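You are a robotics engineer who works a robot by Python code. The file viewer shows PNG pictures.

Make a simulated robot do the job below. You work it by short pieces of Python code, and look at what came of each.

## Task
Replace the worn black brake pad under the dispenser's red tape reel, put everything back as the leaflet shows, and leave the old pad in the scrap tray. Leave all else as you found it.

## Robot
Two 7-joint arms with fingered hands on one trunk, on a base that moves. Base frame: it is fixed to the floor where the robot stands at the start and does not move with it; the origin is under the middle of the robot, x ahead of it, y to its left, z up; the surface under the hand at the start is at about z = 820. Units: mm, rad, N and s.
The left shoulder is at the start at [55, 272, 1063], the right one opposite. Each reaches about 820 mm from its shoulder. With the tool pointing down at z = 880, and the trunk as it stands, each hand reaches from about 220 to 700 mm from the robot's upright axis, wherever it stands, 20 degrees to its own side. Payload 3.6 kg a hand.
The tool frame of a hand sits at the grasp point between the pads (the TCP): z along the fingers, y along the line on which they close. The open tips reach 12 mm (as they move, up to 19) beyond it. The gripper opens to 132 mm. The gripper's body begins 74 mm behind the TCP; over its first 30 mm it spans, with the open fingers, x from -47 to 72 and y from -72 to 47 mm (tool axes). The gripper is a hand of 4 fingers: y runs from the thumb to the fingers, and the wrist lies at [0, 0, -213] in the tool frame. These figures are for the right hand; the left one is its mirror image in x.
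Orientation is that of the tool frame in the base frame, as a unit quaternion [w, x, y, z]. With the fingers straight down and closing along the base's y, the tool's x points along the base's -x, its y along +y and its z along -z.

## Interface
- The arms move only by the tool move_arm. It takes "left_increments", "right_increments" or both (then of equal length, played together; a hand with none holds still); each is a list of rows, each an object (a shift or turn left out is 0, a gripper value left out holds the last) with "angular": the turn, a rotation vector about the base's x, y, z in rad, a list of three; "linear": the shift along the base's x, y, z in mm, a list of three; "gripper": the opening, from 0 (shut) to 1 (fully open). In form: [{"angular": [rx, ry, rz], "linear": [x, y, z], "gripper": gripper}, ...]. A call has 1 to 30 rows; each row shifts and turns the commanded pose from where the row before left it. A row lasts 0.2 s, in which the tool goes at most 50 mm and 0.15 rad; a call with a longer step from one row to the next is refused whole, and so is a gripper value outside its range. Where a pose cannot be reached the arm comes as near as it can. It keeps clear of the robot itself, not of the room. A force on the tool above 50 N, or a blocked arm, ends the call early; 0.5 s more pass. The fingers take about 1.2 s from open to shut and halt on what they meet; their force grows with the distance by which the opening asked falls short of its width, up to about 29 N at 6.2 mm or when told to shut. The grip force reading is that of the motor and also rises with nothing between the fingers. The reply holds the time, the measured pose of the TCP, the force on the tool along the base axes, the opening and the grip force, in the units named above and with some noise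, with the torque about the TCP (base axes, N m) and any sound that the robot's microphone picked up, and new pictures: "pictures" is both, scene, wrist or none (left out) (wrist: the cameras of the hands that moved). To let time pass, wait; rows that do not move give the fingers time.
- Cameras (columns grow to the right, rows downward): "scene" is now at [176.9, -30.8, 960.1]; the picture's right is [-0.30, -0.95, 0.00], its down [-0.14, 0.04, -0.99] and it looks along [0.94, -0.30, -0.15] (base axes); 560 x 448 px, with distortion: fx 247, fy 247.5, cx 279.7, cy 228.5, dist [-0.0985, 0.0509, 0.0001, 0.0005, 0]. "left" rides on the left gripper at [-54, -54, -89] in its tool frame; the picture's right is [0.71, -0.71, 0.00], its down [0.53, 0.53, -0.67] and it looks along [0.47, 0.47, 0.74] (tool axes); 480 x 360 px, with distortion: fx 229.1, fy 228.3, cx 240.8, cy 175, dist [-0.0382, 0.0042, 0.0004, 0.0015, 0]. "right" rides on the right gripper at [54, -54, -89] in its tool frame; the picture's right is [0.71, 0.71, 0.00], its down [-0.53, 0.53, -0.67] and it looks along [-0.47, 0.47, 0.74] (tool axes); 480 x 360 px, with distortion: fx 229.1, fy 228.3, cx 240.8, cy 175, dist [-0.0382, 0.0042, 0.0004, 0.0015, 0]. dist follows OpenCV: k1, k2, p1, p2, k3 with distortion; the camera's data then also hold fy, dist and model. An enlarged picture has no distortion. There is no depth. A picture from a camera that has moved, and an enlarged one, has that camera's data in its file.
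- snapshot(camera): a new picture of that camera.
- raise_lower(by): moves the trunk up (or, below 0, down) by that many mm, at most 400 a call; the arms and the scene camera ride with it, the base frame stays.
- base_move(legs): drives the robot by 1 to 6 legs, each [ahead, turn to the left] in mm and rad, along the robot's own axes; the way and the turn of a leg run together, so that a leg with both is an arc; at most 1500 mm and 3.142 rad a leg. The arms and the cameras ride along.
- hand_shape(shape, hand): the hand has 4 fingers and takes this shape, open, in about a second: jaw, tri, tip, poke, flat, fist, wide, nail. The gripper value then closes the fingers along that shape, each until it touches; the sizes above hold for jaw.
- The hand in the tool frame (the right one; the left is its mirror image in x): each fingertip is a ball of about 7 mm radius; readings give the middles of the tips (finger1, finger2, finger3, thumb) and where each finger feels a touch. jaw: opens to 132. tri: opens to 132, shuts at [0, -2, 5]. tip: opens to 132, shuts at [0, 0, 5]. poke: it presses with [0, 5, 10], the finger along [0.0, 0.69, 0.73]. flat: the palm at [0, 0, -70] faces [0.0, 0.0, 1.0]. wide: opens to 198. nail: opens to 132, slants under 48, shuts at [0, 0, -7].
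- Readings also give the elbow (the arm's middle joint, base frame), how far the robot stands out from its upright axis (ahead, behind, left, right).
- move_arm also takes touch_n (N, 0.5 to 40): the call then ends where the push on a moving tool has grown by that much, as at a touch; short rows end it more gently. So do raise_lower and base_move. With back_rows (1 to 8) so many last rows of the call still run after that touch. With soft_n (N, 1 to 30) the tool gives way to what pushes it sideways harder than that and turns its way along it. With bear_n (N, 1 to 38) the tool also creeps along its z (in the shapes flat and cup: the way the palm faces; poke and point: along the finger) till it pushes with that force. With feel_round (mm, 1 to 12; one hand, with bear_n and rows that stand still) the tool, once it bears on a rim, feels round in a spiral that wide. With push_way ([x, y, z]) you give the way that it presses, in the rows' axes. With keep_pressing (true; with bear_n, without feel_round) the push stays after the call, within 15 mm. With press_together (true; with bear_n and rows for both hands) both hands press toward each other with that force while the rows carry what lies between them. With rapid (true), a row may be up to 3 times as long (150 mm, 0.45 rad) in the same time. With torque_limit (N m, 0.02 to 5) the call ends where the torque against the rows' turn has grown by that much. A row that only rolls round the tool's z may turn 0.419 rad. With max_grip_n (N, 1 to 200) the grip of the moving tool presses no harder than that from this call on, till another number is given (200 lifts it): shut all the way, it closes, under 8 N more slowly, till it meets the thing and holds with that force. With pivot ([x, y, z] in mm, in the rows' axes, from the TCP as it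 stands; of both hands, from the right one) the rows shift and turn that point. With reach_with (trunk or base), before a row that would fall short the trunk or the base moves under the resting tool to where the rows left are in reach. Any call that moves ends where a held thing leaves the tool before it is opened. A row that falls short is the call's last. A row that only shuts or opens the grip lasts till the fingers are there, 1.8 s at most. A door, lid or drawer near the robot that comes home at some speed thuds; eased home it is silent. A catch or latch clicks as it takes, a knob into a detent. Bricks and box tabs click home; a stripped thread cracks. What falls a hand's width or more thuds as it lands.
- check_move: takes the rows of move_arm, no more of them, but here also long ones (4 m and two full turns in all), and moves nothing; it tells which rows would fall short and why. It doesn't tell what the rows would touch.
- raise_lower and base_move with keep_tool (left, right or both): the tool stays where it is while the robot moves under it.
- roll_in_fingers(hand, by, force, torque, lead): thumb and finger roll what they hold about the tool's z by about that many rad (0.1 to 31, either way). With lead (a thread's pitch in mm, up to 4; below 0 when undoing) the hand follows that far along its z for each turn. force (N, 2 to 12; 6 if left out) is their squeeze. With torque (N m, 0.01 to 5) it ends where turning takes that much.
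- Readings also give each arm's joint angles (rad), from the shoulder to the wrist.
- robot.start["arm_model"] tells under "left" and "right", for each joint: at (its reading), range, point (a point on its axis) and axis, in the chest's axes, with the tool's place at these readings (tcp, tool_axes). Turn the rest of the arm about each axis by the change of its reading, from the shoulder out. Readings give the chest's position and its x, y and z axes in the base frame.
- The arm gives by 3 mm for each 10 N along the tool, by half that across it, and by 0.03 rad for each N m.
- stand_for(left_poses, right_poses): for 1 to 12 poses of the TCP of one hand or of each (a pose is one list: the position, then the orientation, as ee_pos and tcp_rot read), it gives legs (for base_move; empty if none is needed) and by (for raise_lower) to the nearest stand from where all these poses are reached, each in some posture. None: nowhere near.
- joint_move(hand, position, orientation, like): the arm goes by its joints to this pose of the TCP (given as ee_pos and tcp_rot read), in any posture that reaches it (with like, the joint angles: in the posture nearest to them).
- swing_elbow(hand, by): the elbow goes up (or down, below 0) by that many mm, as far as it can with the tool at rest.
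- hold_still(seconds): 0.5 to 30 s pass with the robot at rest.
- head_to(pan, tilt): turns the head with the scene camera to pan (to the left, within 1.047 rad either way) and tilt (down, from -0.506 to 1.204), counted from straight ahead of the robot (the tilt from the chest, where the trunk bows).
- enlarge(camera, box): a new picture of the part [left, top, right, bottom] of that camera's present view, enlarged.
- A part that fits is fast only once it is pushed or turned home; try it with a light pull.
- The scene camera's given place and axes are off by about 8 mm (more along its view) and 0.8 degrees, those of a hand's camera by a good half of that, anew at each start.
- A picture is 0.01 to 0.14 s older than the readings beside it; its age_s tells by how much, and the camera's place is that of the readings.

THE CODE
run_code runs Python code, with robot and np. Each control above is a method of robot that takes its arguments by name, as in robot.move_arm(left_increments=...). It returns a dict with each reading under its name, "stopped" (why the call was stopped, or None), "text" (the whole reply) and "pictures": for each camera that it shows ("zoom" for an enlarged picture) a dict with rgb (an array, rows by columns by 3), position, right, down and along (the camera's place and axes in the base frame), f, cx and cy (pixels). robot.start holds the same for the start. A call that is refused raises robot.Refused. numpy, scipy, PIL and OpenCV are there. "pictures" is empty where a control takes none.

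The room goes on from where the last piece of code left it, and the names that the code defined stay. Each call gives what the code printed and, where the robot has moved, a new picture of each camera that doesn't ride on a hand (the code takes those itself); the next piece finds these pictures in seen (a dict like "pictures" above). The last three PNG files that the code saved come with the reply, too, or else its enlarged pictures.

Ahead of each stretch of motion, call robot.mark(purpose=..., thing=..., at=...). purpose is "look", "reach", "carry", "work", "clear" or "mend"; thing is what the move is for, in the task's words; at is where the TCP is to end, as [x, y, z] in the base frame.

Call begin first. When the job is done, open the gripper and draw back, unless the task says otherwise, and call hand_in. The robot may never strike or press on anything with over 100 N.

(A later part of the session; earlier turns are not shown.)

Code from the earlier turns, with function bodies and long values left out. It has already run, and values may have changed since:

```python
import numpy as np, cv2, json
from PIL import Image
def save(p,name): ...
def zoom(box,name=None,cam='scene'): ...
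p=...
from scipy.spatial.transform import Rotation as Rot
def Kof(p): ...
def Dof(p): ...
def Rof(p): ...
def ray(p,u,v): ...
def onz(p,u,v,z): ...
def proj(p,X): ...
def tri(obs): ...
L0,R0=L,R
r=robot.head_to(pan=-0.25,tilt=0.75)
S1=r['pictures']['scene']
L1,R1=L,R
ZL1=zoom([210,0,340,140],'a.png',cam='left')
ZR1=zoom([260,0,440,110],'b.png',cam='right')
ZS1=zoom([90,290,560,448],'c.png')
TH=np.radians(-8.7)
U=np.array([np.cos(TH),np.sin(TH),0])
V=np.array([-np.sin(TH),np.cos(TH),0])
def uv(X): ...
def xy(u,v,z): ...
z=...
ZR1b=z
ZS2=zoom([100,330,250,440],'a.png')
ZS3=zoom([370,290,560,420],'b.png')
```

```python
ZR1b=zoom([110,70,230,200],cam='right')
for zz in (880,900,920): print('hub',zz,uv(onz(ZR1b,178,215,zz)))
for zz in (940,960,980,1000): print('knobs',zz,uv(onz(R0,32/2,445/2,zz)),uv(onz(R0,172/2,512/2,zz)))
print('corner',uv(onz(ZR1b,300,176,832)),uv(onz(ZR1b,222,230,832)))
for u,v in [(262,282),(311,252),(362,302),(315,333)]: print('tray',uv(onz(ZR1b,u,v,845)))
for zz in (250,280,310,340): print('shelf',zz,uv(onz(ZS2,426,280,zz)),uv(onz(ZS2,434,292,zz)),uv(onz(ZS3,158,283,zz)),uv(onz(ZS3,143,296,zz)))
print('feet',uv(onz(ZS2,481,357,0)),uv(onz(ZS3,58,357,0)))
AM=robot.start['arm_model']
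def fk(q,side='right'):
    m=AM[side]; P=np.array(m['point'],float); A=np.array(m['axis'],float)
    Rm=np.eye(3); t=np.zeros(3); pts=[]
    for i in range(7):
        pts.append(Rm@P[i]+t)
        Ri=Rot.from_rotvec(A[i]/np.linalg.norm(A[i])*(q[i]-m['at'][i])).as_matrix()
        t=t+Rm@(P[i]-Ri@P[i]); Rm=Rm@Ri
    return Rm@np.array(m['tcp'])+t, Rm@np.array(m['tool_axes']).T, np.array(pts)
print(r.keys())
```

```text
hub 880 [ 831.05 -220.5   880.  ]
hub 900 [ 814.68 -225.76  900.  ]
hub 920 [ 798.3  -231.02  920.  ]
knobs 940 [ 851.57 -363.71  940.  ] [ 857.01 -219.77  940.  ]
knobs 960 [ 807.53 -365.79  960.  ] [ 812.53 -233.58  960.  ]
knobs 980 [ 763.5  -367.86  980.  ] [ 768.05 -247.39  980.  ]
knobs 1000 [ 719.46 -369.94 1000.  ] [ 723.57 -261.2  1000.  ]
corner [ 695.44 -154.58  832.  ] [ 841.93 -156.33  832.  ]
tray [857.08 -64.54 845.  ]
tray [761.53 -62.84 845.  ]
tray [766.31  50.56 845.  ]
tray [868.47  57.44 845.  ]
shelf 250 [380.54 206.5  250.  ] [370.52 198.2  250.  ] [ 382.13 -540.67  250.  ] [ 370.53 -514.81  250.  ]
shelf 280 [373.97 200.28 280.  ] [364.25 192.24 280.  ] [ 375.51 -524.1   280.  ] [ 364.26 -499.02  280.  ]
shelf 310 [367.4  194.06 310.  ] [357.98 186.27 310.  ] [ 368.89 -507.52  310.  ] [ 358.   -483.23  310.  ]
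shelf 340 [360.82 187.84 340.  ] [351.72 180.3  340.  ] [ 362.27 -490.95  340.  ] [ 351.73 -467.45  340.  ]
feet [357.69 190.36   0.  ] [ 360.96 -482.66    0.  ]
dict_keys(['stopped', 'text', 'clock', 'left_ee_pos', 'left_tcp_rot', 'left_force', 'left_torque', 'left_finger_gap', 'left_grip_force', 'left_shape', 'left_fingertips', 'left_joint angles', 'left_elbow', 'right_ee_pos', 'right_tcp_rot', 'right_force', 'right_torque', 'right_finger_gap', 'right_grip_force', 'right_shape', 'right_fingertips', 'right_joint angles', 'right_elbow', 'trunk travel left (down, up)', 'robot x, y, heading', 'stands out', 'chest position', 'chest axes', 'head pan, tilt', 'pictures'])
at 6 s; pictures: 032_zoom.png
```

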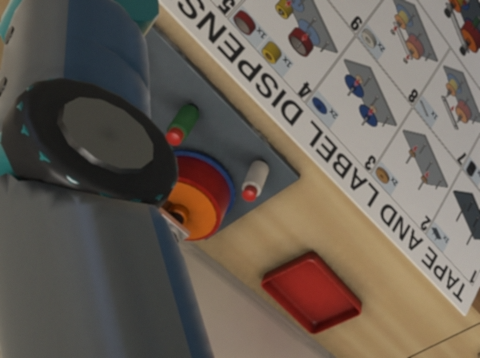

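```python
from scipy.optimize import least_squares
C=np.array(r['chest axes']); c=np.array(r['chest position'])
def Rz(a): return Rot.from_rotvec([0,0,a]).as_matrix()
def Rdown(ydir_deg):
    # tool pointing down, tool y at this angle from table U
    a=np.radians(ydir_deg)+TH; y=np.array([np.cos(a),np.sin(a),0]); zt=np.array([0,0,-1.]); return np.array([np.cross(y,zt),y,zt]).T
def quat(Rm): q=Rot.from_matrix(Rm).as_quat(); return [float(q[3]),float(q[0]),float(q[1]),float(q[2])]
def Rq(q): return Rot.from_quat([q[1],q[2],q[3],q[0]]).as_matrix()
rng=np.array(AM['right']['range'])
def ik(P,Rm,cpos,CR,q0,w=0.02):
    Pc=CR.T@(P-cpos); Rc=CR.T@Rm
    def f(q):
        p,Rt,pts=fk(q); return np.r_[(p-Pc)/100,Rot.from_matrix(Rt@Rc.T).as_rotvec()*2,w*(q-q0)]
    s=least_squares(f,np.clip(q0,rng[:,0]+1e-3,rng[:,1]-1e-3),bounds=(rng[:,0],rng[:,1]))
    p,Rt,pts=fk(s.x); return s.x,np.linalg.norm(p-Pc),(CR@pts.T).T+cpos
def clear(pts):
    seg=np.vstack([np.linspace(pts[1],pts[3],20),np.linspace(pts[3],pts[5],20)]); w=np.array([uv(s) for s in seg])
    return np.min(np.sqrt((w[:,0]-544)**2+(w[:,2]-1092)**2+np.maximum(0,w[:,1]+16)**2))
q0=np.array(r['right_joint angles'])
for th,u0,v0,cz in [(60,95,-110,1300),(60,95,-110,1240)]:
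    CR=Rz(np.radians(th)+TH); cpos=xy(u0,v0,cz)
    for yd in (0,90,180,270):
        print('th',th,'cz',cz,'ydir',yd); q=q0.copy()
        for n,t in dict(hi=(805,-232,1050),knobR=(805,-232,960),knobY=(805,-366,960),pad=(805,-232,840),tray=(812,-5,860),new=(589,114,845)).items():
            q,e,pts=ik(xy(*t),Rdown(yd),cpos,CR,q); print('  ',n,q,round(e,1),'elbow',uv(pts[3]).round(),'clr',round(clear(pts)))
```

```text
th 60 cz 1300 ydir 0
   hi [-0.93  2.56 -0.51  1.56  0.24  0.67  3.  ] 0.1 elbow [ 605. -211. 1471.] clr 292
   knobR [-1.15  2.41 -0.24  1.57  0.17  0.43  3.  ] 16.5 elbow [ 628. -240. 1429.] clr 254
   knobY [-1.15  2.08 -0.25  1.39 -0.17  0.56  3.  ] 2.6 elbow [ 624. -340. 1402.] clr 254
   pad [-1.15  2.15 -0.13  1.73 -0.05  0.13  3.  ] 103.8 elbow [ 628. -315. 1409.] clr 196
   tray [-1.15  2.57  0.05  1.74  0.4   0.1   3.  ] 136.0 elbow [ 618. -186. 1436.] clr 199
   new [-1.15  2.57  0.46  2.03  1.59 -0.27  2.02] 165.9 elbow [ 614. -175. 1440.] clr 116
th 60 cz 1300 ydir 90
   hi [ 1.12  2.02 -1.75  1.64 -1.19  1.01  2.32] 0.0 elbow [ 604. -382. 1408.] clr 273
   knobR [ 0.98  1.84 -1.85  1.55 -1.12  0.75  2.29] 0.0 elbow [ 633. -348. 1375.] clr 251
   knobY [ 0.85  1.95 -2.02  1.43 -0.7   0.64  1.73] 0.0 elbow [ 614. -378. 1390.] clr 249
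   pad [ 0.9   1.5  -2.1   1.27 -0.75  0.48  2.05] 0.0 elbow [ 662. -284. 1299.] clr 206
   tray [ 1.19  1.08 -2.17  0.97 -0.8   0.73  2.4 ] 0.0 elbow [ 658. -143. 1275.] clr 196
   new [ 1.55  0.64 -2.57  1.42 -0.73  0.38  3.  ] 4.7 elbow [ 586.   -3. 1318.] clr 120
th 60 cz 1300 ydir 180
   hi [ 1.16  2.02 -1.78  1.64 -1.19  1.01  0.75] 0.0 elbow [ 604. -383. 1407.] clr 273
   knobR [ 1.01  1.84 -1.88  1.55 -1.12  0.75  0.72] 0.0 elbow [ 634. -347. 1376.] clr 252
   knobY [ 0.89  1.95 -2.05  1.43 -0.7   0.64  0.16] 0.0 elbow [ 614. -378. 1390.] clr 249
   pad [ 0.91  1.49 -2.12  1.27 -0.73  0.47  0.47] 0.0 elbow [ 662. -282. 1300.] clr 206
   tray [ 1.2   1.08 -2.19  0.97 -0.78  0.72  0.82] 0.0 elbow [ 657. -142. 1276.] clr 197
   new [ 1.57  0.64 -2.57  1.48 -1.01  0.35  1.73] 0.1 elbow [ 583.   -1. 1324.] clr 115
th 60 cz 1300 ydir 270
   hi [ 1.2   2.02 -1.81  1.64 -1.2   1.01 -0.82] 0.1 elbow [ 604. -383. 1406.] clr 274
   knobR [ 1.04  1.84 -1.91  1.55 -1.12  0.74 -0.85] 0.0 elbow [ 634. -347. 1376.] clr 252
   knobY [ 0.92  1.95 -2.08  1.43 -0.7   0.64 -1.41] 0.0 elbow [ 614. -378. 1390.] clr 249
   pad [ 0.92  1.49 -2.14  1.27 -0.71  0.47 -1.12] 0.0 elbow [ 662. -281. 1300.] clr 207
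   tray [ 1.21  1.08 -2.21  0.97 -0.76  0.71 -0.76] 0.0 elbow [ 657. -140. 1277.] clr 197
   new [ 1.57  0.64 -2.57  1.49 -1.01  0.35  0.16] 0.1 elbow [ 583.   -1. 1324.] clr 115
th 60 cz 1240 ydir 0
   hi [-0.69  2.57 -0.67  1.57  0.17  0.8   3.  ] 4.5 elbow [ 584. -229. 1444.] clr 247
   knobR [-1.04  2.53 -0.4   1.53  0.24  0.62  3.  ] 0.0 elbow [ 616. -213. 1391.] clr 235
   knobY [-0.92  2.29 -0.66  1.46  0.25  0.66  2.72] 0.0 elbow [ 620. -291. 1382.] clr 230
   pad [-1.15  2.28 -0.17  1.67  0.05  0.24  3.  ] 55.9 elbow [ 630. -280. 1359.] clr 194
   tray [-1.15  2.57  0.05  1.67  0.39  0.18  3.  ] 86.0 elbow [ 618. -186. 1376.] clr 192
   new [-1.15  2.57  0.54  2.    1.72 -0.36  1.92] 117.2 elbow [ 613. -174. 1381.] clr 78
th 60 cz 1240 ydir 90
   hi [ 1.26  2.1  -1.7   1.65 -1.21  1.21  2.33] 0.0 elbow [ 588. -400. 1356.] clr 224
   knobR [ 1.14  1.97 -1.85  1.62 -1.18  0.92  2.32] 0.0 elbow [ 614. -372. 1339.] clr 212
   knobY [ 1.14  2.12 -2.08  1.49 -0.94  0.84  1.87] 0.0 elbow [ 582. -409. 1352.] clr 223
   pad [ 1.05  1.67 -2.12  1.43 -0.95  0.57  2.19] 0.0 elbow [ 653. -311. 1286.] clr 180
   tray [ 1.31  1.23 -2.11  1.15 -0.97  0.81  2.52] 0.0 elbow [ 665. -170. 1260.] clr 167
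   new [ 1.7   0.74 -2.57  1.55 -0.75  0.45  3.  ] 6.0 elbow [ 593.  -18. 1310.] clr 119
th 60 cz 1240 ydir 180
   hi [ 1.32  2.1  -1.75  1.65 -1.23  1.22  0.76] 0.0 elbow [ 588. -401. 1353.] clr 224
   knobR [ 1.19  1.97 -1.9   1.62 -1.18  0.92  0.75] 0.0 elbow [ 614. -373. 1339.] clr 212
   knobY [ 1.19  2.12 -2.12  1.49 -0.97  0.85  0.31] 0.0 elbow [ 581. -412. 1350.] clr 223
   pad [ 1.08  1.66 -2.15  1.43 -0.93  0.56  0.61] 0.0 elbow [ 653. -309. 1287.] clr 181
   tray [ 1.32  1.23 -2.14  1.15 -0.95  0.8   0.94] 0.0 elbow [ 665. -167. 1262.] clr 168
   new [ 1.6   0.87 -2.33  1.64 -1.33  0.58  1.92] 0.0 elbow [ 618.  -49. 1295.] clr 104
th 60 cz 1240 ydir 270
   hi [ 1.38  2.11 -1.79  1.65 -1.24  1.23 -0.8 ] 0.1 elbow [ 588. -403. 1351.] clr 224
   knobR [ 1.25  1.97 -1.95  1.61 -1.19  0.92 -0.82] 0.0 elbow [ 613. -373. 1338.] clr 213
   knobY [ 1.25  2.13 -2.16  1.49 -0.99  0.86 -1.25] 0.0 elbow [ 579. -414. 1348.] clr 223
   pad [ 1.1   1.66 -2.18  1.43 -0.91  0.56 -0.97] 0.0 elbow [ 654. -307. 1288.] clr 182
   tray [ 1.34  1.22 -2.17  1.15 -0.92  0.79 -0.64] 0.0 elbow [ 664. -165. 1264.] clr 169
   new [ 1.7   0.77 -2.51  1.64 -1.13  0.44  0.25] 0.0 elbow [ 597.  -23. 1313.] clr 109
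at 6 s; pictures: none, as the robot has not moved
```

```python
robot.mark(purpose='reach',thing='dispenser',at=[float(x) for x in xy(805,-232,1050)])
r=robot.base_move(legs=[[0,float(np.radians(-58.7))],[146,0],[0,float(np.radians(110))]]); print(r['text'])
```

```text
clock: 14.8
left_ee_pos: [379.7, 82.1, 1509.0]
left_tcp_rot: [-0.001, -0.431, 0.902, 0.0]
left_force: [-0.4, 0.3, 0.0]
left_torque: [-0.03, 0.03, 0.01]
left_finger_gap: 131.7
left_grip_force: 0.0
left_shape: jaw
left_fingertips: [[-73.4, 0.0, 4.3], [0.1, 73.2, 4.9], [73.2, -0.6, 5.0], [-0.4, -73.0, 4.8]]
left_joint angles: [2.295, 0.271, -1.101, 0.883, -1.044, 2.016, -0.255]
left_elbow: [137.8, 163.0, 1590.4]
right_ee_pos: [593.5, -149.7, 1427.0]
right_tcp_rot: [-0.001, -0.432, 0.902, -0.001]
right_force: [0.6, 1.1, -0.6]
right_torque: [-0.03, -0.01, -0.01]
right_finger_gap: 131.8
right_grip_force: 0.0
right_shape: jaw
right_fingertips: [[71.5, -0.4, 5.1], [0.7, 72.2, 5.4], [-72.1, 0.1, 5.0], [0.4, -72.9, 4.9]]
right_joint angles: [1.754, 1.672, -0.997, 1.97, -0.939, 2.018, 2.445]
right_elbow: [618.7, -402.4, 1500.4]
trunk travel left (down, up): [-636.0, 40.0]
robot x, y, heading: [113.2, -145.2, 0.888]
stands out: [430.0, 260.0, 347.0, 625.0]
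chest position: [111.3, -148.8, 1358.1]
chest axes: [[0.6287, 0.7777, -0.0015], [-0.7777, 0.6287, 0.0003], [0.0012, 0.001, 1.0]]
head pan, tilt: [-0.25, 0.749]
at 15 s; pictures: scene
```

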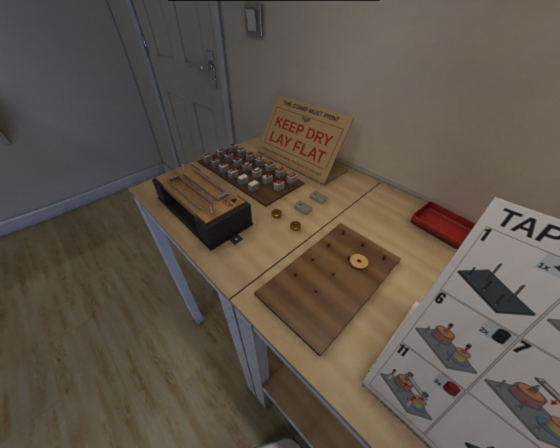

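```python
S2=seen['scene']
for n,X in dict(leafTL=[535.5,-98.6,1092],leafBL=[396,-76.4,828],pad=[599,23.5,843],bFR=[392,-6.5,829.6]).items(): print(n,proj(S2,X))
ZS4=zoom([240,190,480,360],'a.png')
st=r
def pose(): return np.array(st['right_ee_pos'],float),Rq(st['right_tcp_rot'])
def brief(r):
    print('t',r['clock'],'uvz',uv(r['right_ee_pos']),'F',uv(r['right_force']),'T',uv(r['right_torque']),'gap',r['right_finger_gap'],'grip',r['right_grip_force'],'stopped',r['stopped'])
    known=set(robot.start.keys())
    for l in r['text'].split('\n'):
        k=l.split(':')[0]
        if k not in known: print('   >',l)
def path_rows(P0,R0_,wps,R1_=None,step=40,ang=0.12,grip=None,blend=25,ease=True,turn_span=(0,1),grip_span=(0,1),g0=None):
    pts=[np.array(P0,float)]+[np.array(w,float) for w in wps]
    dense=[pts[0]]
    for i in range(1,len(pts)-1):
        a,b,c_=pts[i-1],pts[i],pts[i+1]
        d=min(blend,np.linalg.norm(b-a)/2,np.linalg.norm(c_-b)/2)
        p1=b+(a-b)/max(1e-9,np.linalg.norm(a-b))*d; p2=b+(c_-b)/max(1e-9,np.linalg.norm(c_-b))*d
        for t in np.linspace(0,1,9): dense.append((1-t)**2*p1+2*t*(1-t)*b+t*t*p2)
    dense.append(pts[-1]); dense=np.array(dense)
    s=np.r_[0,np.cumsum(np.linalg.norm(np.diff(dense,axis=0),axis=1))]; Ltot=s[-1]
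    rv=np.zeros(3) if R1_ is None else Rot.from_matrix(R1_@R0_.T).as_rotvec()
    n=int(max(1,np.ceil(Ltot/step),np.ceil(np.linalg.norm(rv)/ang/(turn_span[1]-turn_span[0]))))
    w=np.ones(n)
    if ease and n>=2: w=np.r_[0.5,np.ones(n-1),0.5]
    f=np.r_[0,np.cumsum(w)]/w.sum()
    P=np.array([np.interp(f*Ltot,s,dense[:,k]) for k in range(3)]).T
    ft=np.clip((f-turn_span[0])/(turn_span[1]-turn_span[0]),0,1); fg=np.clip((f-grip_span[0])/(grip_span[1]-grip_span[0]),0,1)
    rows=[]
    for i in range(len(w)):
        row={'linear':[float(x) for x in P[i+1]-P[i]],'angular':[float(x) for x in rv*(ft[i+1]-ft[i])]}
        if grip is not None and f[i+1]>grip_span[0]: row['gripper']=float(grip)
        rows.append(row)
    return rows
RD=Rdown(180)
P0,Rc=pose(); print(uv(P0))
rows=path_rows(P0,Rc,[xy(760,-300,1260),xy(800,-375,1110)],RD,blend=60)
print(len(rows)); print(robot.check_move(right_increments=rows)['text'])
```

```text
leafTL [[501.7  193.24]]
leafBL [[367.73 378.63]]
pad [[362.75 257.84]]
bFR [[325.66 352.45]]
[ 609.31  -58.2  1427.  ]
14
every row is in reach
right fingertips at the last pose, as now bent (base frame): [[722.0, -564.0, 1106.0], [662.0, -482.0, 1106.0], [744.0, -421.0, 1106.0], [805.0, -504.0, 1106.0]]
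at 15 s; pictures: scene, a.png
```

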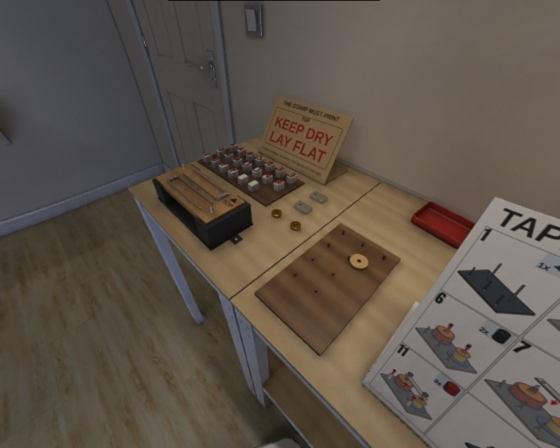

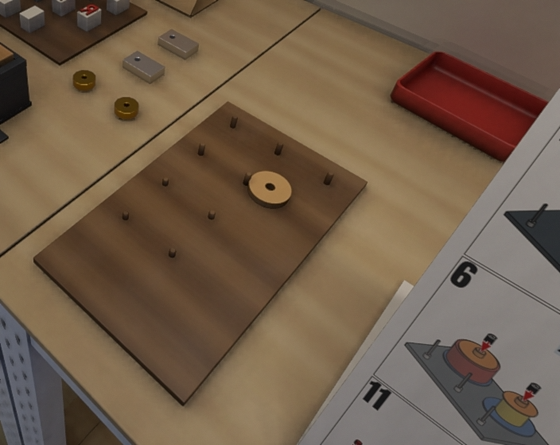

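```python
def mv(rows,**kw):
    global st
    st=robot.move_arm(right_increments=rows,**kw); brief(st); return st
def big(p,name,s=2): Image.fromarray(cv2.resize(p['rgb'],None,fx=s,fy=s,interpolation=cv2.INTER_CUBIC)).save(name)
def snap(): return robot.snapshot(camera='right')['pictures']['right']
def mark(purpose,thing,X): robot.mark(purpose=purpose,thing=thing,at=[float(x) for x in X])
mark('reach','knob over the yellow reel',xy(800,-366,960))
rows=path_rows(P0,Rc,[xy(760,-300,1260),xy(800,-380,1100)],RD,blend=60)
mv(rows); print(st['right_joint angles'],uv(st['right_elbow']))
H1=snap(); big(H1,'a.png')
```

```text
t 18.5 uvz [ 798.1  -378.94 1102.9 ] F [ 0.59  0.09 -0.5 ] T [0.02 0.04 0.02] gap 131.8 grip 0.0 stopped None
   > right joints allow a turn about the tool's z of: [2.618, -3.491]
[1.426, 2.344, -2.129, 1.721, -1.267, 1.009, 0.513] [ 568.38 -478.23 1465.2 ]
at 19 s; pictures: scene, a.png
```

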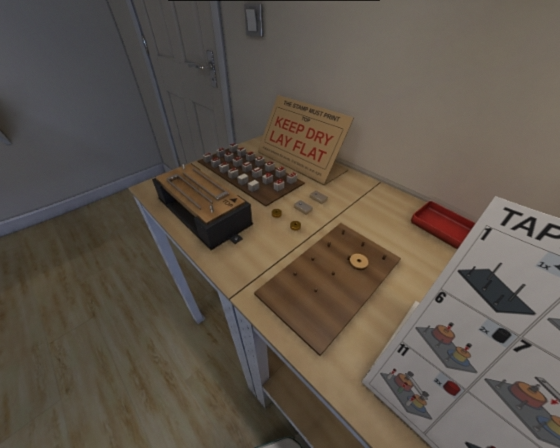

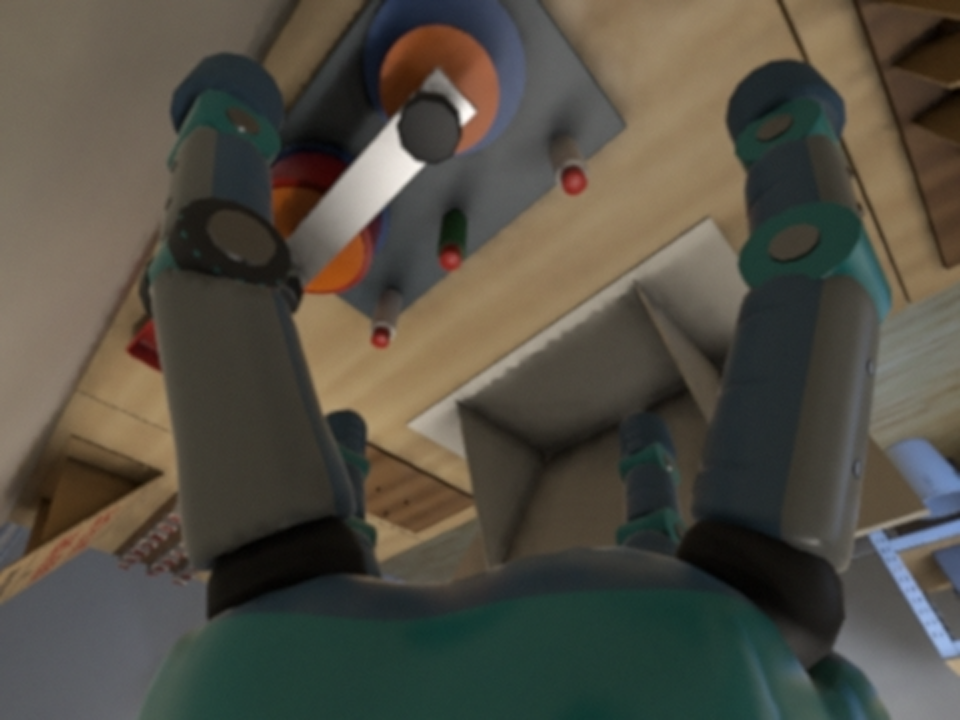

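```python
def zr(box,name=None,s=2):
    p=robot.enlarge(camera='right',box=[int(b) for b in box])['pictures']['zoom']
    if name: big(p,name,s)
    return p
Z1a=zr([170,0,290,90],'a.png'); Z1b=zr([125,60,285,180],'b.png'); Z1c=zr([200,30,360,150],'c.png')
print({k:v for k,v in Z1a.items() if k!='rgb'})
for zz in (950,960,970): print(uv(onz(H1,430/2,127/2,zz)))
print('base corners',uv(onz(H1,626/2,126/2,832)),uv(onz(H1,368/2,316/2,832)))
print('leaf foot',uv(onz(H1,709/2,216/2,822)),uv(onz(H1,408/2,426/2,822)))
print('wall',uv(onz(H1,300/2,0,820)),uv(onz(H1,78/2,392/2,820)))
```

```text
{'position': array([ 777.6, -557.3, 1190.7]), 'right': array([-0.8 , -0.59, -0.  ]), 'down': array([-0.44,  0.6 ,  0.67]), 'along': array([-0.4 ,  0.54, -0.74]), 'f': 865.9, 'cx': 283.1, 'cy': 682.5, 'age_s': 0.026}
[ 822.6  -366.88  950.  ]
[ 823.86 -369.64  960.  ]
[ 825.12 -372.39  970.  ]
base corners [ 706.56 -437.44  832.  ] [ 734.95 -156.75  832.  ]
leaf foot [ 589.34 -448.    822.  ] [589.87 -38.39 822.  ]
wall [ 919.73 -331.19  820.  ] [917.14 205.45 820.  ]
at 19 s; pictures: a.png, b.png, c.png
```

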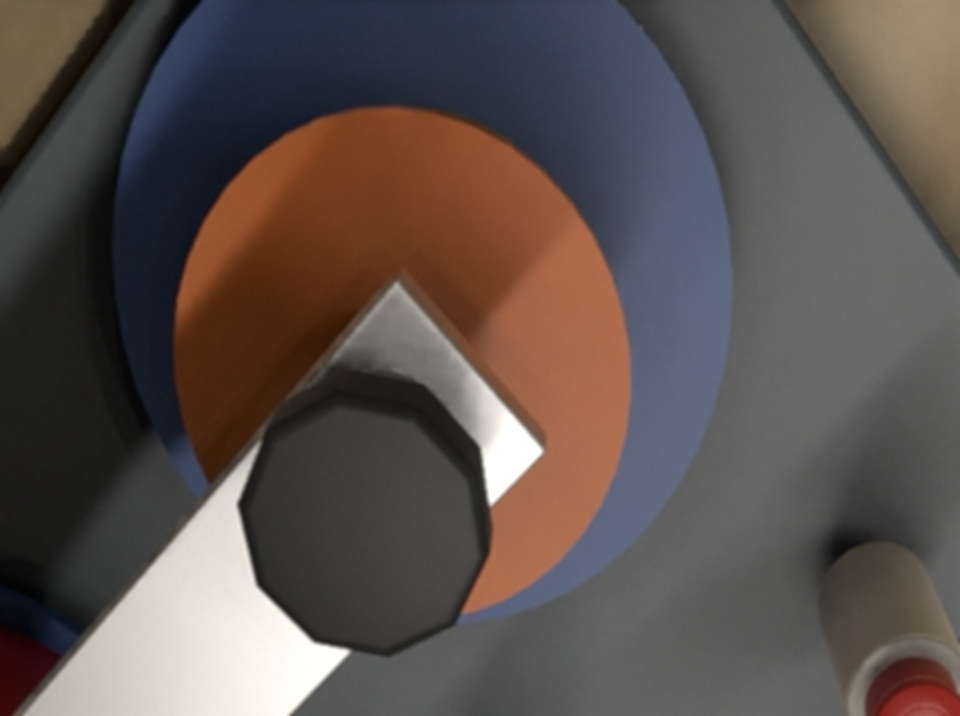

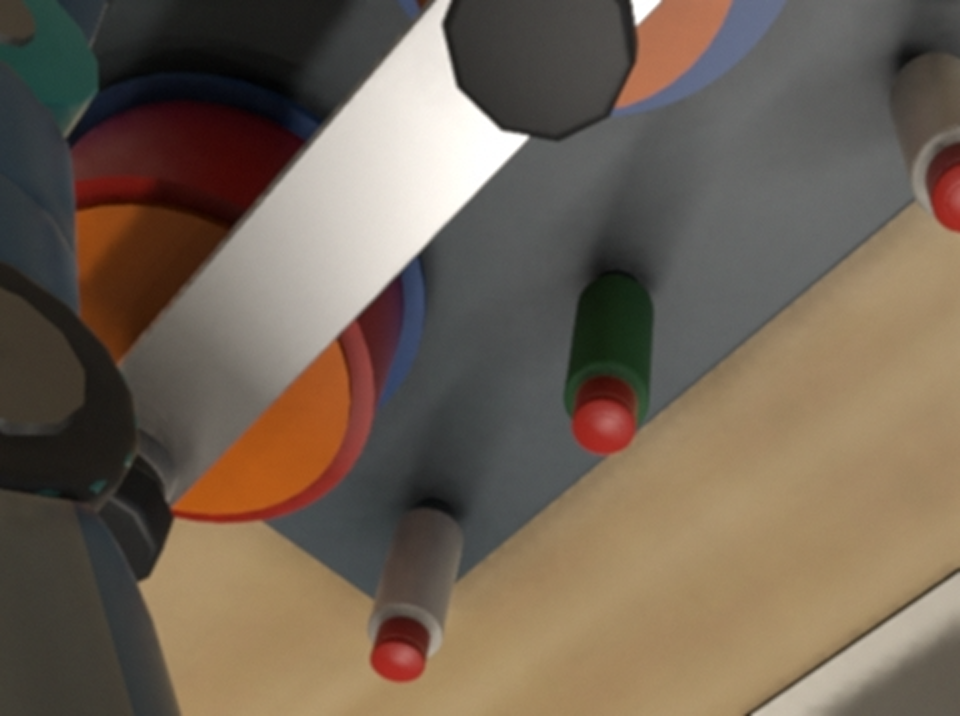

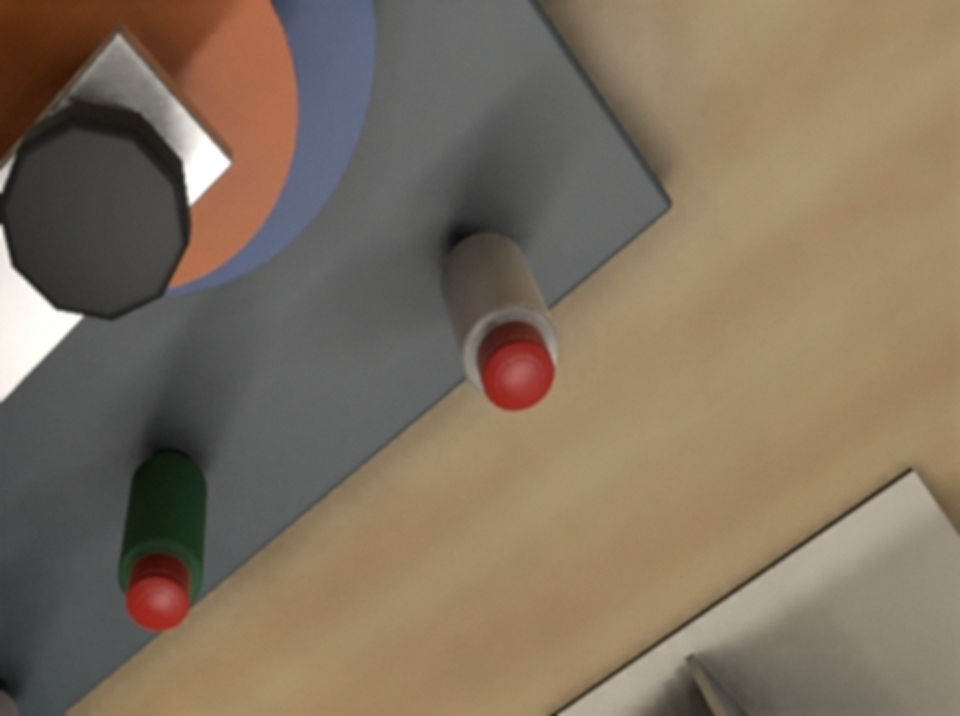

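```python
Z1w=zr([20,0,180,200],'c.png')
RW=Rdown(354.2)
P0,Rc=pose()
mark('reach','knob over the red reel',xy(836,-236,960))
# turn the positive way (joint 7 has room that way)
rows=path_rows(P0,Rc,[xy(785,-320,1095),xy(812,-236,1070)],RW,blend=40,ang=0.145)
print(len(rows),np.sum([x['angular'] for x in rows],axis=0))
ck=robot.check_move(right_increments=rows); print(ck['text'])
if 'every row is in reach' in ck['text'] and np.sum([x['angular'] for x in rows],axis=0)[2]>0:
    mv(rows); print(st['right_joint angles'],uv(st['right_elbow']))
    H2=snap(); big(H2,'a.png')
```

```text
22 [ 0.   -0.01  3.04]
every row is in reach
right fingertips at the last pose, as now bent (base frame): [[786.0, -288.0, 1063.0], [837.0, -376.0, 1062.0], [749.0, -428.0, 1062.0], [697.0, -340.0, 1063.0]]
t 23.4 uvz [ 813.45 -238.6  1068.7 ] F [-0.03  0.2   0.5 ] T [ 0.02 -0.04  0.01] gap 131.8 grip 0.1 stopped None
   > right joints allow a turn about the tool's z of: [5.061, -0.873]
[1.471, 1.993, -2.159, 1.744, -1.309, 0.901, -2.154] [ 646.45 -400.73 1456.7 ]
at 23 s; pictures: scene, c.png, a.png
```

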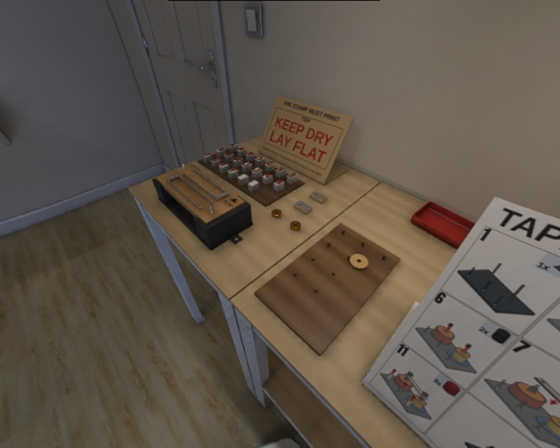

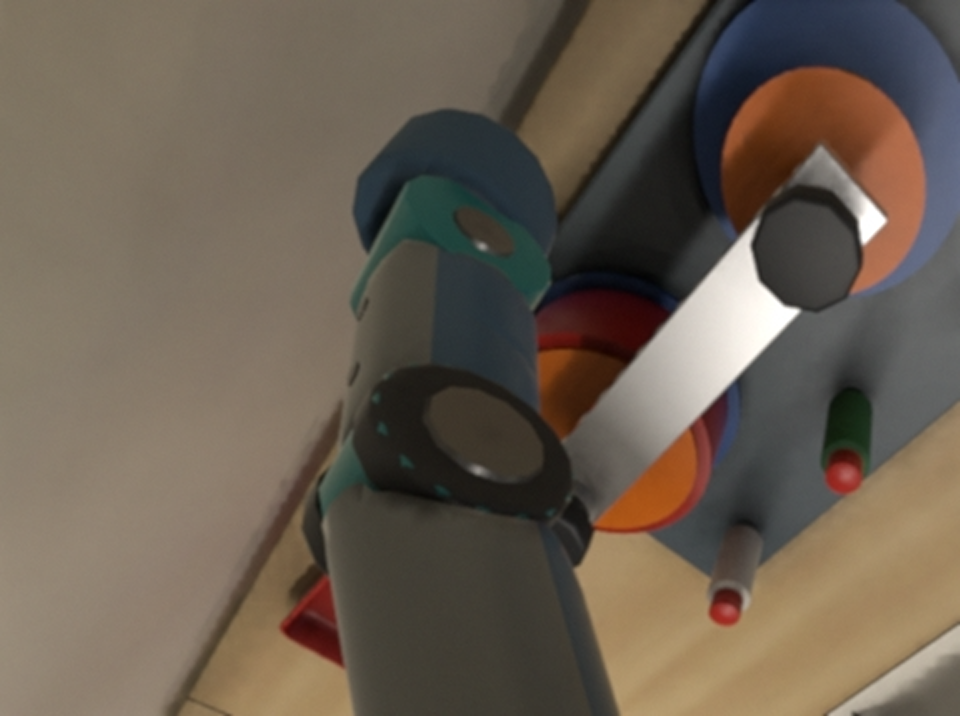

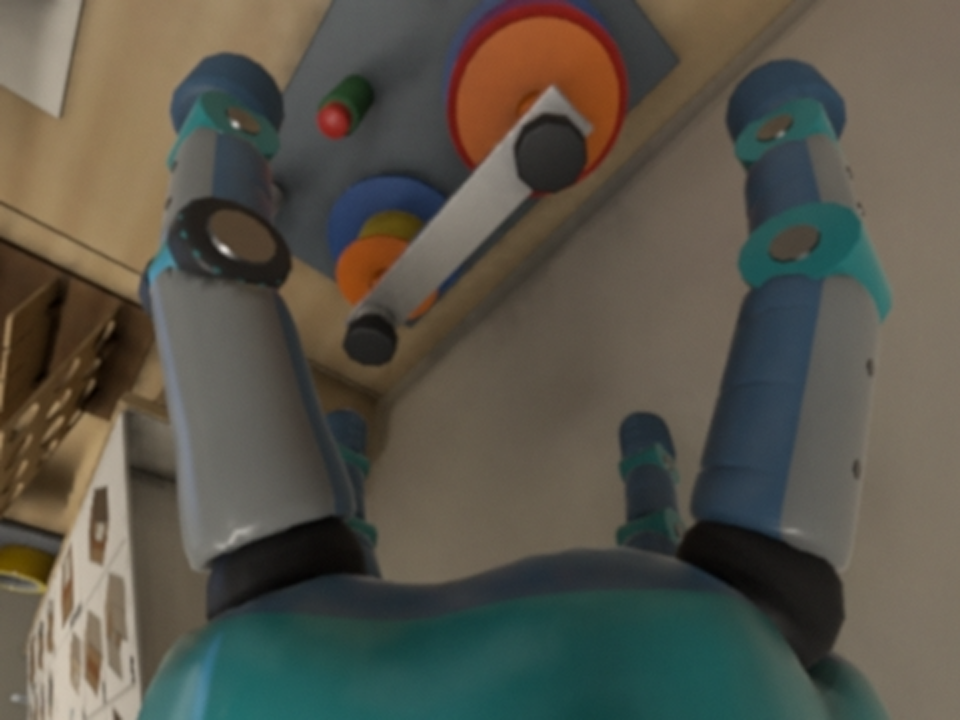

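```python
stH2=st
Z2a=zr([210,0,350,105],'a.png'); Z2b=zr([145,100,255,190],'b.png'); Z2c=zr([140,0,260,90],'c.png')
```

```text
at 23 s; pictures: a.png, b.png, c.png
```

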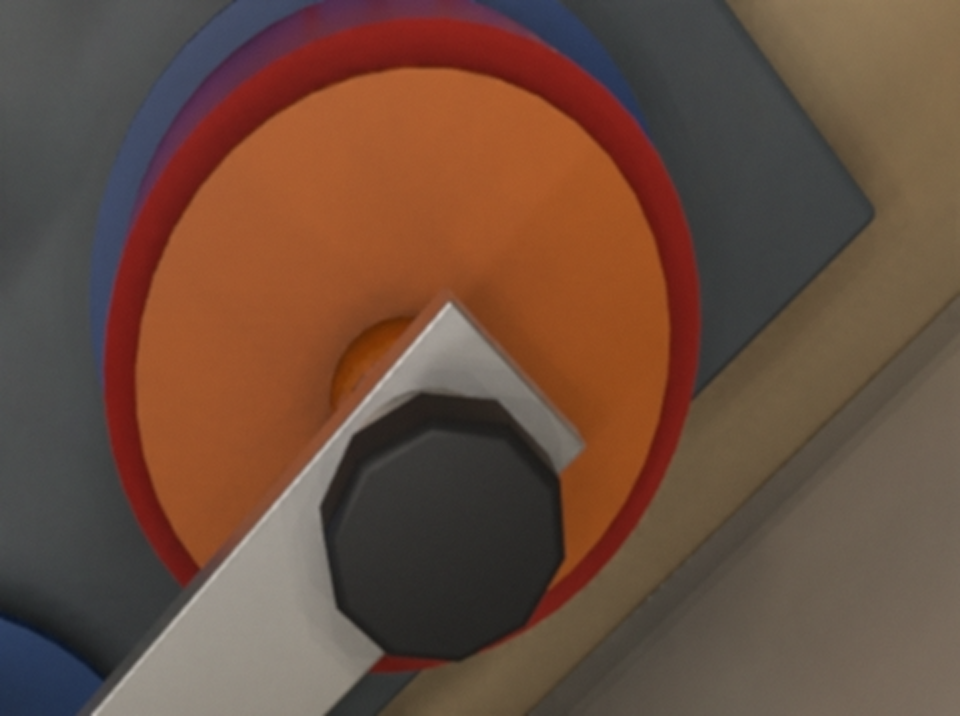

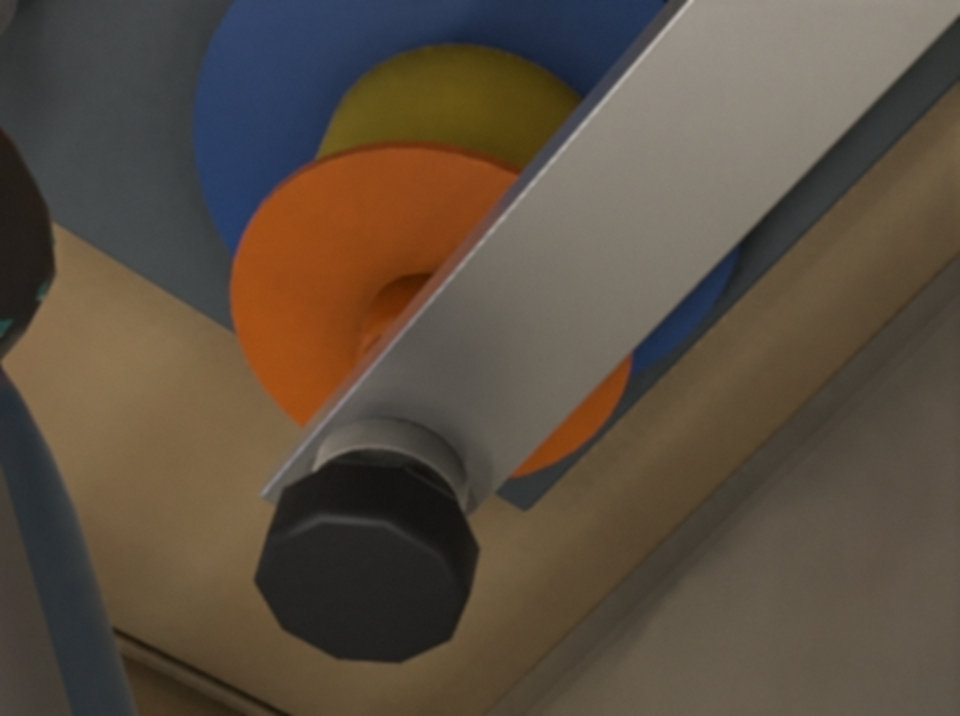

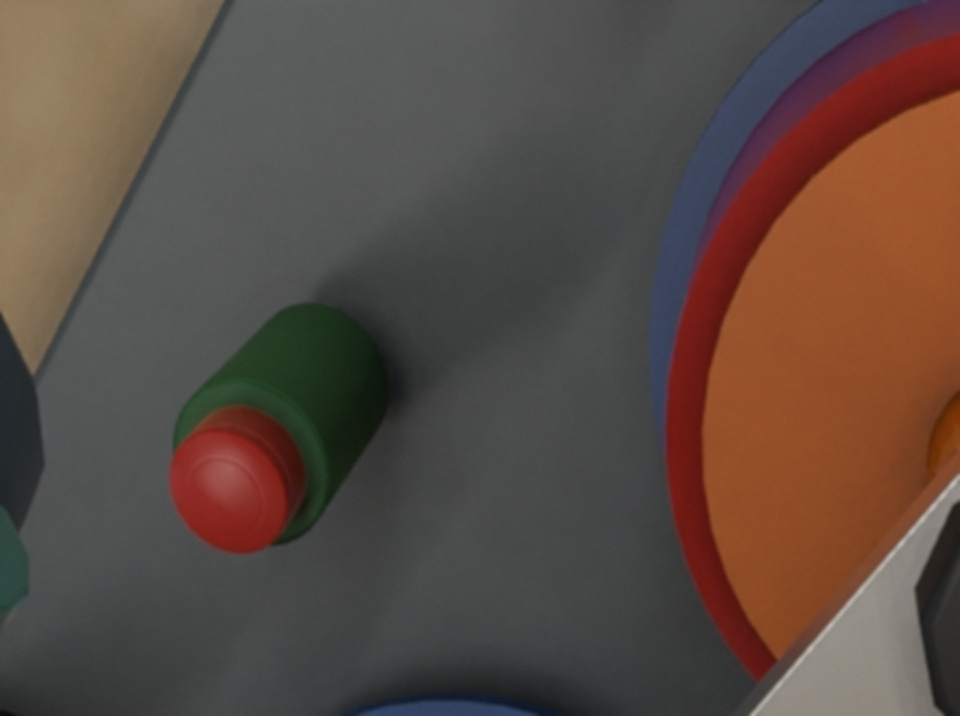

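```python
def h(x,y): return ((x+0.5)/2-0.5,(y+0.5)/2-0.5)
def T2(*obs):
    X,e=tri([(p,*h(x,y)) for p,x,y in obs]); return uv(X),e
def circ(p,pts,zz):
    W=np.array([uv(onz(p,*h(x,y),zz))[:2] for x,y in pts])
    A=np.c_[2*W,np.ones(len(W))]; s=np.linalg.lstsq(A,(W**2).sum(1),rcond=None)[0]
    rad=np.sqrt(s[2]+s[0]**2+s[1]**2); return s[:2],round(2*rad,1),round(float(np.std(np.linalg.norm(W-s[:2],axis=1))),2)
def at(p,x,y,zz): return uv(onz(p,*h(x,y),zz))
print('Y knob',T2((Z1a,366,526),(Z2b,361,590)))
print('green cap',T2((Z1c,158,599),(Z2c,230,490)))
print('bar corner',T2((Z1a,545,449),(Z2b,263,494)))
kY=[(240,506),(257,586),(316,642),(389,655),(457,620),(491,543),(481,467),(420,411),(340,398),(272,437)]
kR=[(326,540),(338,610),(384,656),(458,661),(527,628),(566,553),(557,480),(505,434),(432,429),(362,466)]
for zz in (950,955,960): print(zz,circ(Z1a,kY,zz),circ(Z2a,kR,zz))
for zz in (930,935,940): print('bar',zz,at(Z2a,450,302,zz),at(Z2a,585,446,zz),at(Z1a,399,281,zz),at(Z1a,545,449,zz))
red=[(105,370),(140,210),(260,70),(430,17),(590,75),(680,210),(700,310),(680,440),(560,610),(400,672),(150,540)]
org=[(135,385),(170,240),(280,110),(420,67),(560,120),(650,240),(669,340),(645,470),(560,585),(165,510)]
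for zz in (890,895,900): print('reel',zz,circ(Z2a,red,zz),circ(Z2a,org,zz+3))
print('base',at(Z2a,874,213,832),at(Z2b,528,510,832),at(Z1c,671,205,832))
print('edge',at(Z2a,955,297,820),at(Z2a,530,712,820),'wall',at(Z2a,955,345,820),at(Z2a,570,712,820))
```

```text
Y knob (array([ 824.81, -364.83,  952.33]), [3.02, 3.02])
green cap (array([ 744.38, -288.76,  889.06]), [2.6, 2.6])
bar corner (array([ 810.15, -382.3 ,  923.7 ]), [3.16, 3.16])
950 (array([ 821.1 , -364.78]), np.float64(32.4), 0.38) (array([ 834.06, -216.24]), np.float64(32.4), 0.28)
955 (array([ 821.76, -366.2 ]), np.float64(31.7), 0.37) (array([ 832.39, -215.38]), np.float64(31.6), 0.27)
960 (array([ 822.42, -367.62]), np.float64(31.1), 0.36) (array([ 830.73, -214.51]), np.float64(30.8), 0.27)
bar 930 [ 817.86 -196.16  930.  ] [ 845.62 -196.73  930.  ] [ 835.51 -385.2   930.  ] [ 808.21 -384.49  930.  ]
bar 935 [ 816.7  -195.82  935.  ] [ 843.85 -196.38  935.  ] [ 835.84 -386.12  935.  ] [ 809.07 -385.42  935.  ]
bar 940 [ 815.53 -195.47  940.  ] [ 842.07 -196.02  940.  ] [ 836.18 -387.04  940.  ] [ 809.93 -386.36  940.  ]
reel 890 (array([ 829.59, -213.03]), np.float64(96.2), 0.15) (array([ 829.9 , -213.52]), np.float64(85.7), 0.38)
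reel 895 (array([ 828.39, -212.42]), np.float64(94.4), 0.15) (array([ 828.67, -212.89]), np.float64(84.1), 0.37)
reel 900 (array([ 827.18, -211.81]), np.float64(92.6), 0.15) (array([ 827.44, -212.27]), np.float64(82.5), 0.36)
base [ 891.18 -142.66  832.  ] [ 881.82 -424.86  832.  ] [ 706.34 -437.54  832.  ]
edge [ 920.53 -139.39  820.  ] [ 919.41 -252.4   820.  ] wall [ 928.13 -144.21  820.  ] [ 926.77 -246.36  820.  ]
at 23 s; pictures: none, as the robot has not moved
```

```python
FT=[zr(b) for b in ([70,15,160,85],[350,15,440,85],[145,195,205,240],[295,195,355,240])]
im=np.vstack([np.hstack([FT[0]['rgb'],FT[1]['rgb']]),np.hstack([FT[2]['rgb'],FT[3]['rgb']])]); print(im.shape)
Image.fromarray(im).save('a.png')
print(st['right_fingertips'],st['right_ee_pos'],st['right_tcp_rot'])
P,Rm=pose(); print(Rm.T@(H2['position']-P), '\n',Rm.T@Rof(H2))
for i in range(4):
    p=snap(); print(p['position'],p['along'].round(5).tolist())
```

```text
(716, 960, 3)
[[71.5, -0.4, 5.1], [0.7, 72.2, 5.4], [-72.1, 0.1, 5.0], [0.4, -72.9, 4.9]] [768.0, -358.9, 1068.7] [-0.001, 0.79, 0.613, -0.001]
[ 53.03 -54.22 -88.47] 
 [[ 0.71 -0.53 -0.47]
 [ 0.71  0.53  0.47]
 [-0.   -0.67  0.74]]
[ 728.9 -294.1 1157.3] [0.3394, -0.5732, -0.7458]
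[ 728.9 -294.1 1157.3] [0.3394, -0.5732, -0.7458]
[ 728.9 -294.1 1157.3] [0.3394, -0.5732, -0.7458]
[ 728.9 -294.1 1157.3] [0.3394, -0.5732, -0.7458]
at 23 s; pictures: a.png
```

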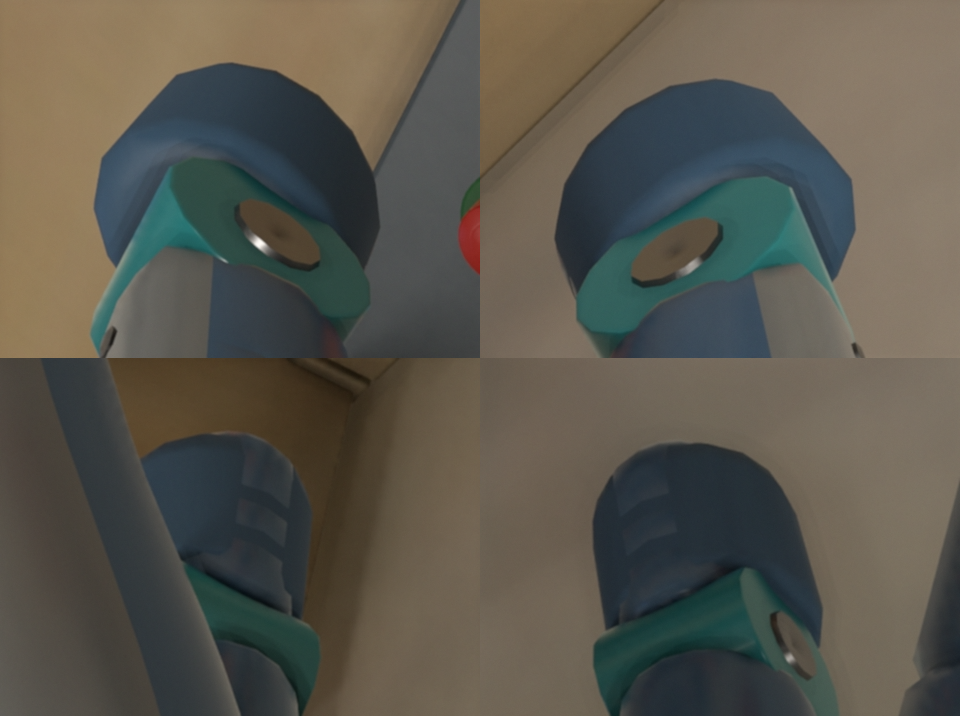

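```python
T_NOM=np.array([53.7,-53.7,-89.0]); _a=np.array([-0.4721,0.4721,0.7445]); _a/=np.linalg.norm(_a); _r=np.array([1,1,0])/np.sqrt(2)
R_NOM=np.array([_r,np.cross(_a,_r),_a]).T; print(R_NOM)
def toolpose(p):
    Rc_=Rof(p); u_,s_,v_=np.linalg.svd(Rc_); Rc_=u_@v_
    Rt=Rc_@R_NOM.T; return np.array(p['position'])-Rt@T_NOM,Rt
CAL=np.zeros(6)
def cal(p,x=None):
    x=CAL if x is None else x
    if p.get('cald') is not None: p=p['cald']
    P,Rt=toolpose(p); Rc_=Rt@R_NOM@Rot.from_rotvec(x[3:]).as_matrix()
    q=dict(p); q['position']=P+Rt@(T_NOM+R_NOM@x[:3]); q['right'],q['down'],q['along']=Rc_.T; q['cald']=p; return q
def angres(p,X,uvpx):
    o,d=ray(p,*uvpx); w=X-o; e=w-d*(w@d); return Rof(p).T[:2]@e
STAT={'yk':[(Z1a,h(366,526)),(Z2b,h(361,590))],'gc':[(Z1c,h(158,599)),(Z2c,h(230,490))],'bc':[(Z1a,h(545,449)),(Z2b,h(263,494))]}
tips0=np.array(stH2['right_fingertips'])
TIPO=[(FT[0],(238,210),3),(FT[1],(225,228),0),(FT[2],(212,170),2),(FT[3],(215,180),1)]
PINS=[(FT[0],(277,233),3,(1,0,0)),(FT[1],(196,252),0,(0,-1,0)),(FT[3],(313,287),1,(1,0,0))]
def resid(x):
    out=[x[:3]/3.0,x[3:6]/0.006]
    for k,ob in STAT.items():
        o=[(cal(p,x[:6]),*px) for p,px in ob]; X,_=tri(o)
        for p,a,b in o: out.append(angres(p,X,(a,b))/0.5)
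    dr,dz,pr,pt,pz=x[6:11]; out.append(np.array([dr/2,dz/3,(pr)/8,(pt-8)/3,(pz+15)/10]))
    for p,px,i in TIPO:
        P,Rt=toolpose(p); t=tips0[i].copy(); rad=np.r_[t[:2],0]/np.linalg.norm(t[:2]); t=t+rad*dr+[0,0,dz]
        out.append(angres(cal(p,x[:6]),P+Rt@t,px)/0.6)
    for p,px,i,tg in PINS:
        P,Rt=toolpose(p); t=tips0[i].copy(); rad=np.r_[t[:2],0]/np.linalg.norm(t[:2]); t=t+rad*pr+np.array(tg)*pt+[0,0,pz]
        out.append(angres(cal(p,x[:6]),P+Rt@t,px)/0.3)
    return np.concatenate(out)
s=least_squares(resid,np.r_[np.zeros(8),0,8,-15],x_scale=[1,1,1,.002,.002,.002,1,1,1,1,1]); print(s.x[:3],np.degrees(s.x[3:6]),s.x[6:],s.cost); print(s.fun.round(1))
cov=np.linalg.inv(s.jac.T@s.jac); print(np.sqrt(np.diag(cov))[:3],np.degrees(np.sqrt(np.diag(cov))[3:6]))
CAL=s.x[:6].copy()
for k,ob in STAT.items():
    X,e=tri([(cal(p),*px) for p,px in ob]); print(k,uv(X),e)
for zz in (945,950,955): print(zz,circ(cal(Z1a),kY,zz),circ(cal(Z2a),kR,zz))
for zz in (880,885,890): print('reel',zz,circ(cal(Z2a),red,zz),circ(cal(Z2a),org,zz+3))
print('edge',at(cal(Z2a),955,297,820),at(cal(Z2a),530,712,820),'wall',at(cal(Z2a),955,345,820),at(cal(Z2a),570,712,820))
```

```text
[[ 0.71 -0.53 -0.47]
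 [ 0.71  0.53  0.47]
 [ 0.   -0.67  0.74]]
[-4.33  0.01  0.89] [-0.84  0.01 -0.62] [  0.05  -0.68  -4.1    6.42 -14.78] 22.10187712238982
[-1.4  0.   0.3 -2.4  0.  -1.8 -0.1 -0.  -0.1 -0.   0.2  0.1  0.2  0.  -0.2 -0.1 -0.2 -0.   0.  -0.2 -0.5 -0.5  0.   2.1 -1.8 -3.2 -1.2  0.1  2.3  1.   1.6
 -1.  -0.4 -0.5  1.1  0.7 -0.7]
[0.51 1.53 2.04] [0.24 0.19 0.16]
yk [ 824.22 -361.99  963.15] [0.04, 0.04]
gc [ 746.79 -288.99  905.08] [0.11, 0.11]
bc [ 810.27 -378.56  936.55] [0.13, 0.13]
945 (array([ 821.08, -356.14]), np.float64(33.3), 0.39) (array([ 833.95, -223.15]), np.float64(33.3), 0.26)
950 (array([ 821.79, -357.64]), np.float64(32.6), 0.38) (array([ 832.25, -222.22]), np.float64(32.5), 0.25)
955 (array([ 822.49, -359.15]), np.float64(31.9), 0.37) (array([ 830.55, -221.29]), np.float64(31.7), 0.25)
reel 880 (array([ 830.45, -221.45]), np.float64(100.0), 0.16) (array([ 830.75, -221.84]), np.float64(89.1), 0.4)
reel 885 (array([ 829.21, -220.76]), np.float64(98.2), 0.16) (array([ 829.49, -221.14]), np.float64(87.4), 0.39)
reel 890 (array([ 827.98, -220.08]), np.float64(96.4), 0.16) (array([ 828.23, -220.44]), np.float64(85.8), 0.38)
edge [ 918.2  -146.75  820.  ] [ 918.83 -259.93  820.  ] wall [ 925.88 -151.49  820.  ] [ 926.13 -253.8   820.  ]
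at 23 s; pictures: none, as the robot has not moved
```

```python
def shape(sname):
    global st
    st=robot.hand_shape(shape=sname,hand='right'); brief(st); print(st['right_fingertips'])
def now():
    p=snap(); return toolpose(p)
shape('tip')
P0,Rc=now()
rows=path_rows(P0,Rc,[xy(829,-220,1003)],RW,step=20,grip=0.40)
mv(rows); print(st['right_fingertips'])
H3=snap(); stH3=st; big(H3,'a.png'); print(uv(toolpose(H3)[0]))
Z3a=zr([180,70,320,175],'b.png'); 
```

```text
t 24.3 uvz [ 813.1  -238.96 1068.7 ] F [0.25 0.34 0.6 ] T [-0.01 -0.   -0.02] gap 131.9 grip 0.1 stopped None
[[95.4, 0.3, -8.2], [0.7, 72.2, 5.4], [-95.2, 0.1, -7.8], [0.4, -72.9, 4.9]]
t 25.8 uvz [ 830.79 -217.74 1002.7 ] F [-0.21  0.07 -1.1 ] T [-0.02  0.01 -0.03] gap 60.8 grip 10.7 stopped None
   > right joints allow a turn about the tool's z of: [5.236, -0.698]
[[94.5, 0.4, -7.6], [-0.3, 34.9, 6.0], [-94.1, 0.7, -7.5], [0.6, -40.6, 5.7]]
[ 830.9  -218.82 1003.15]
at 26 s; pictures: scene, a.png, b.png
```

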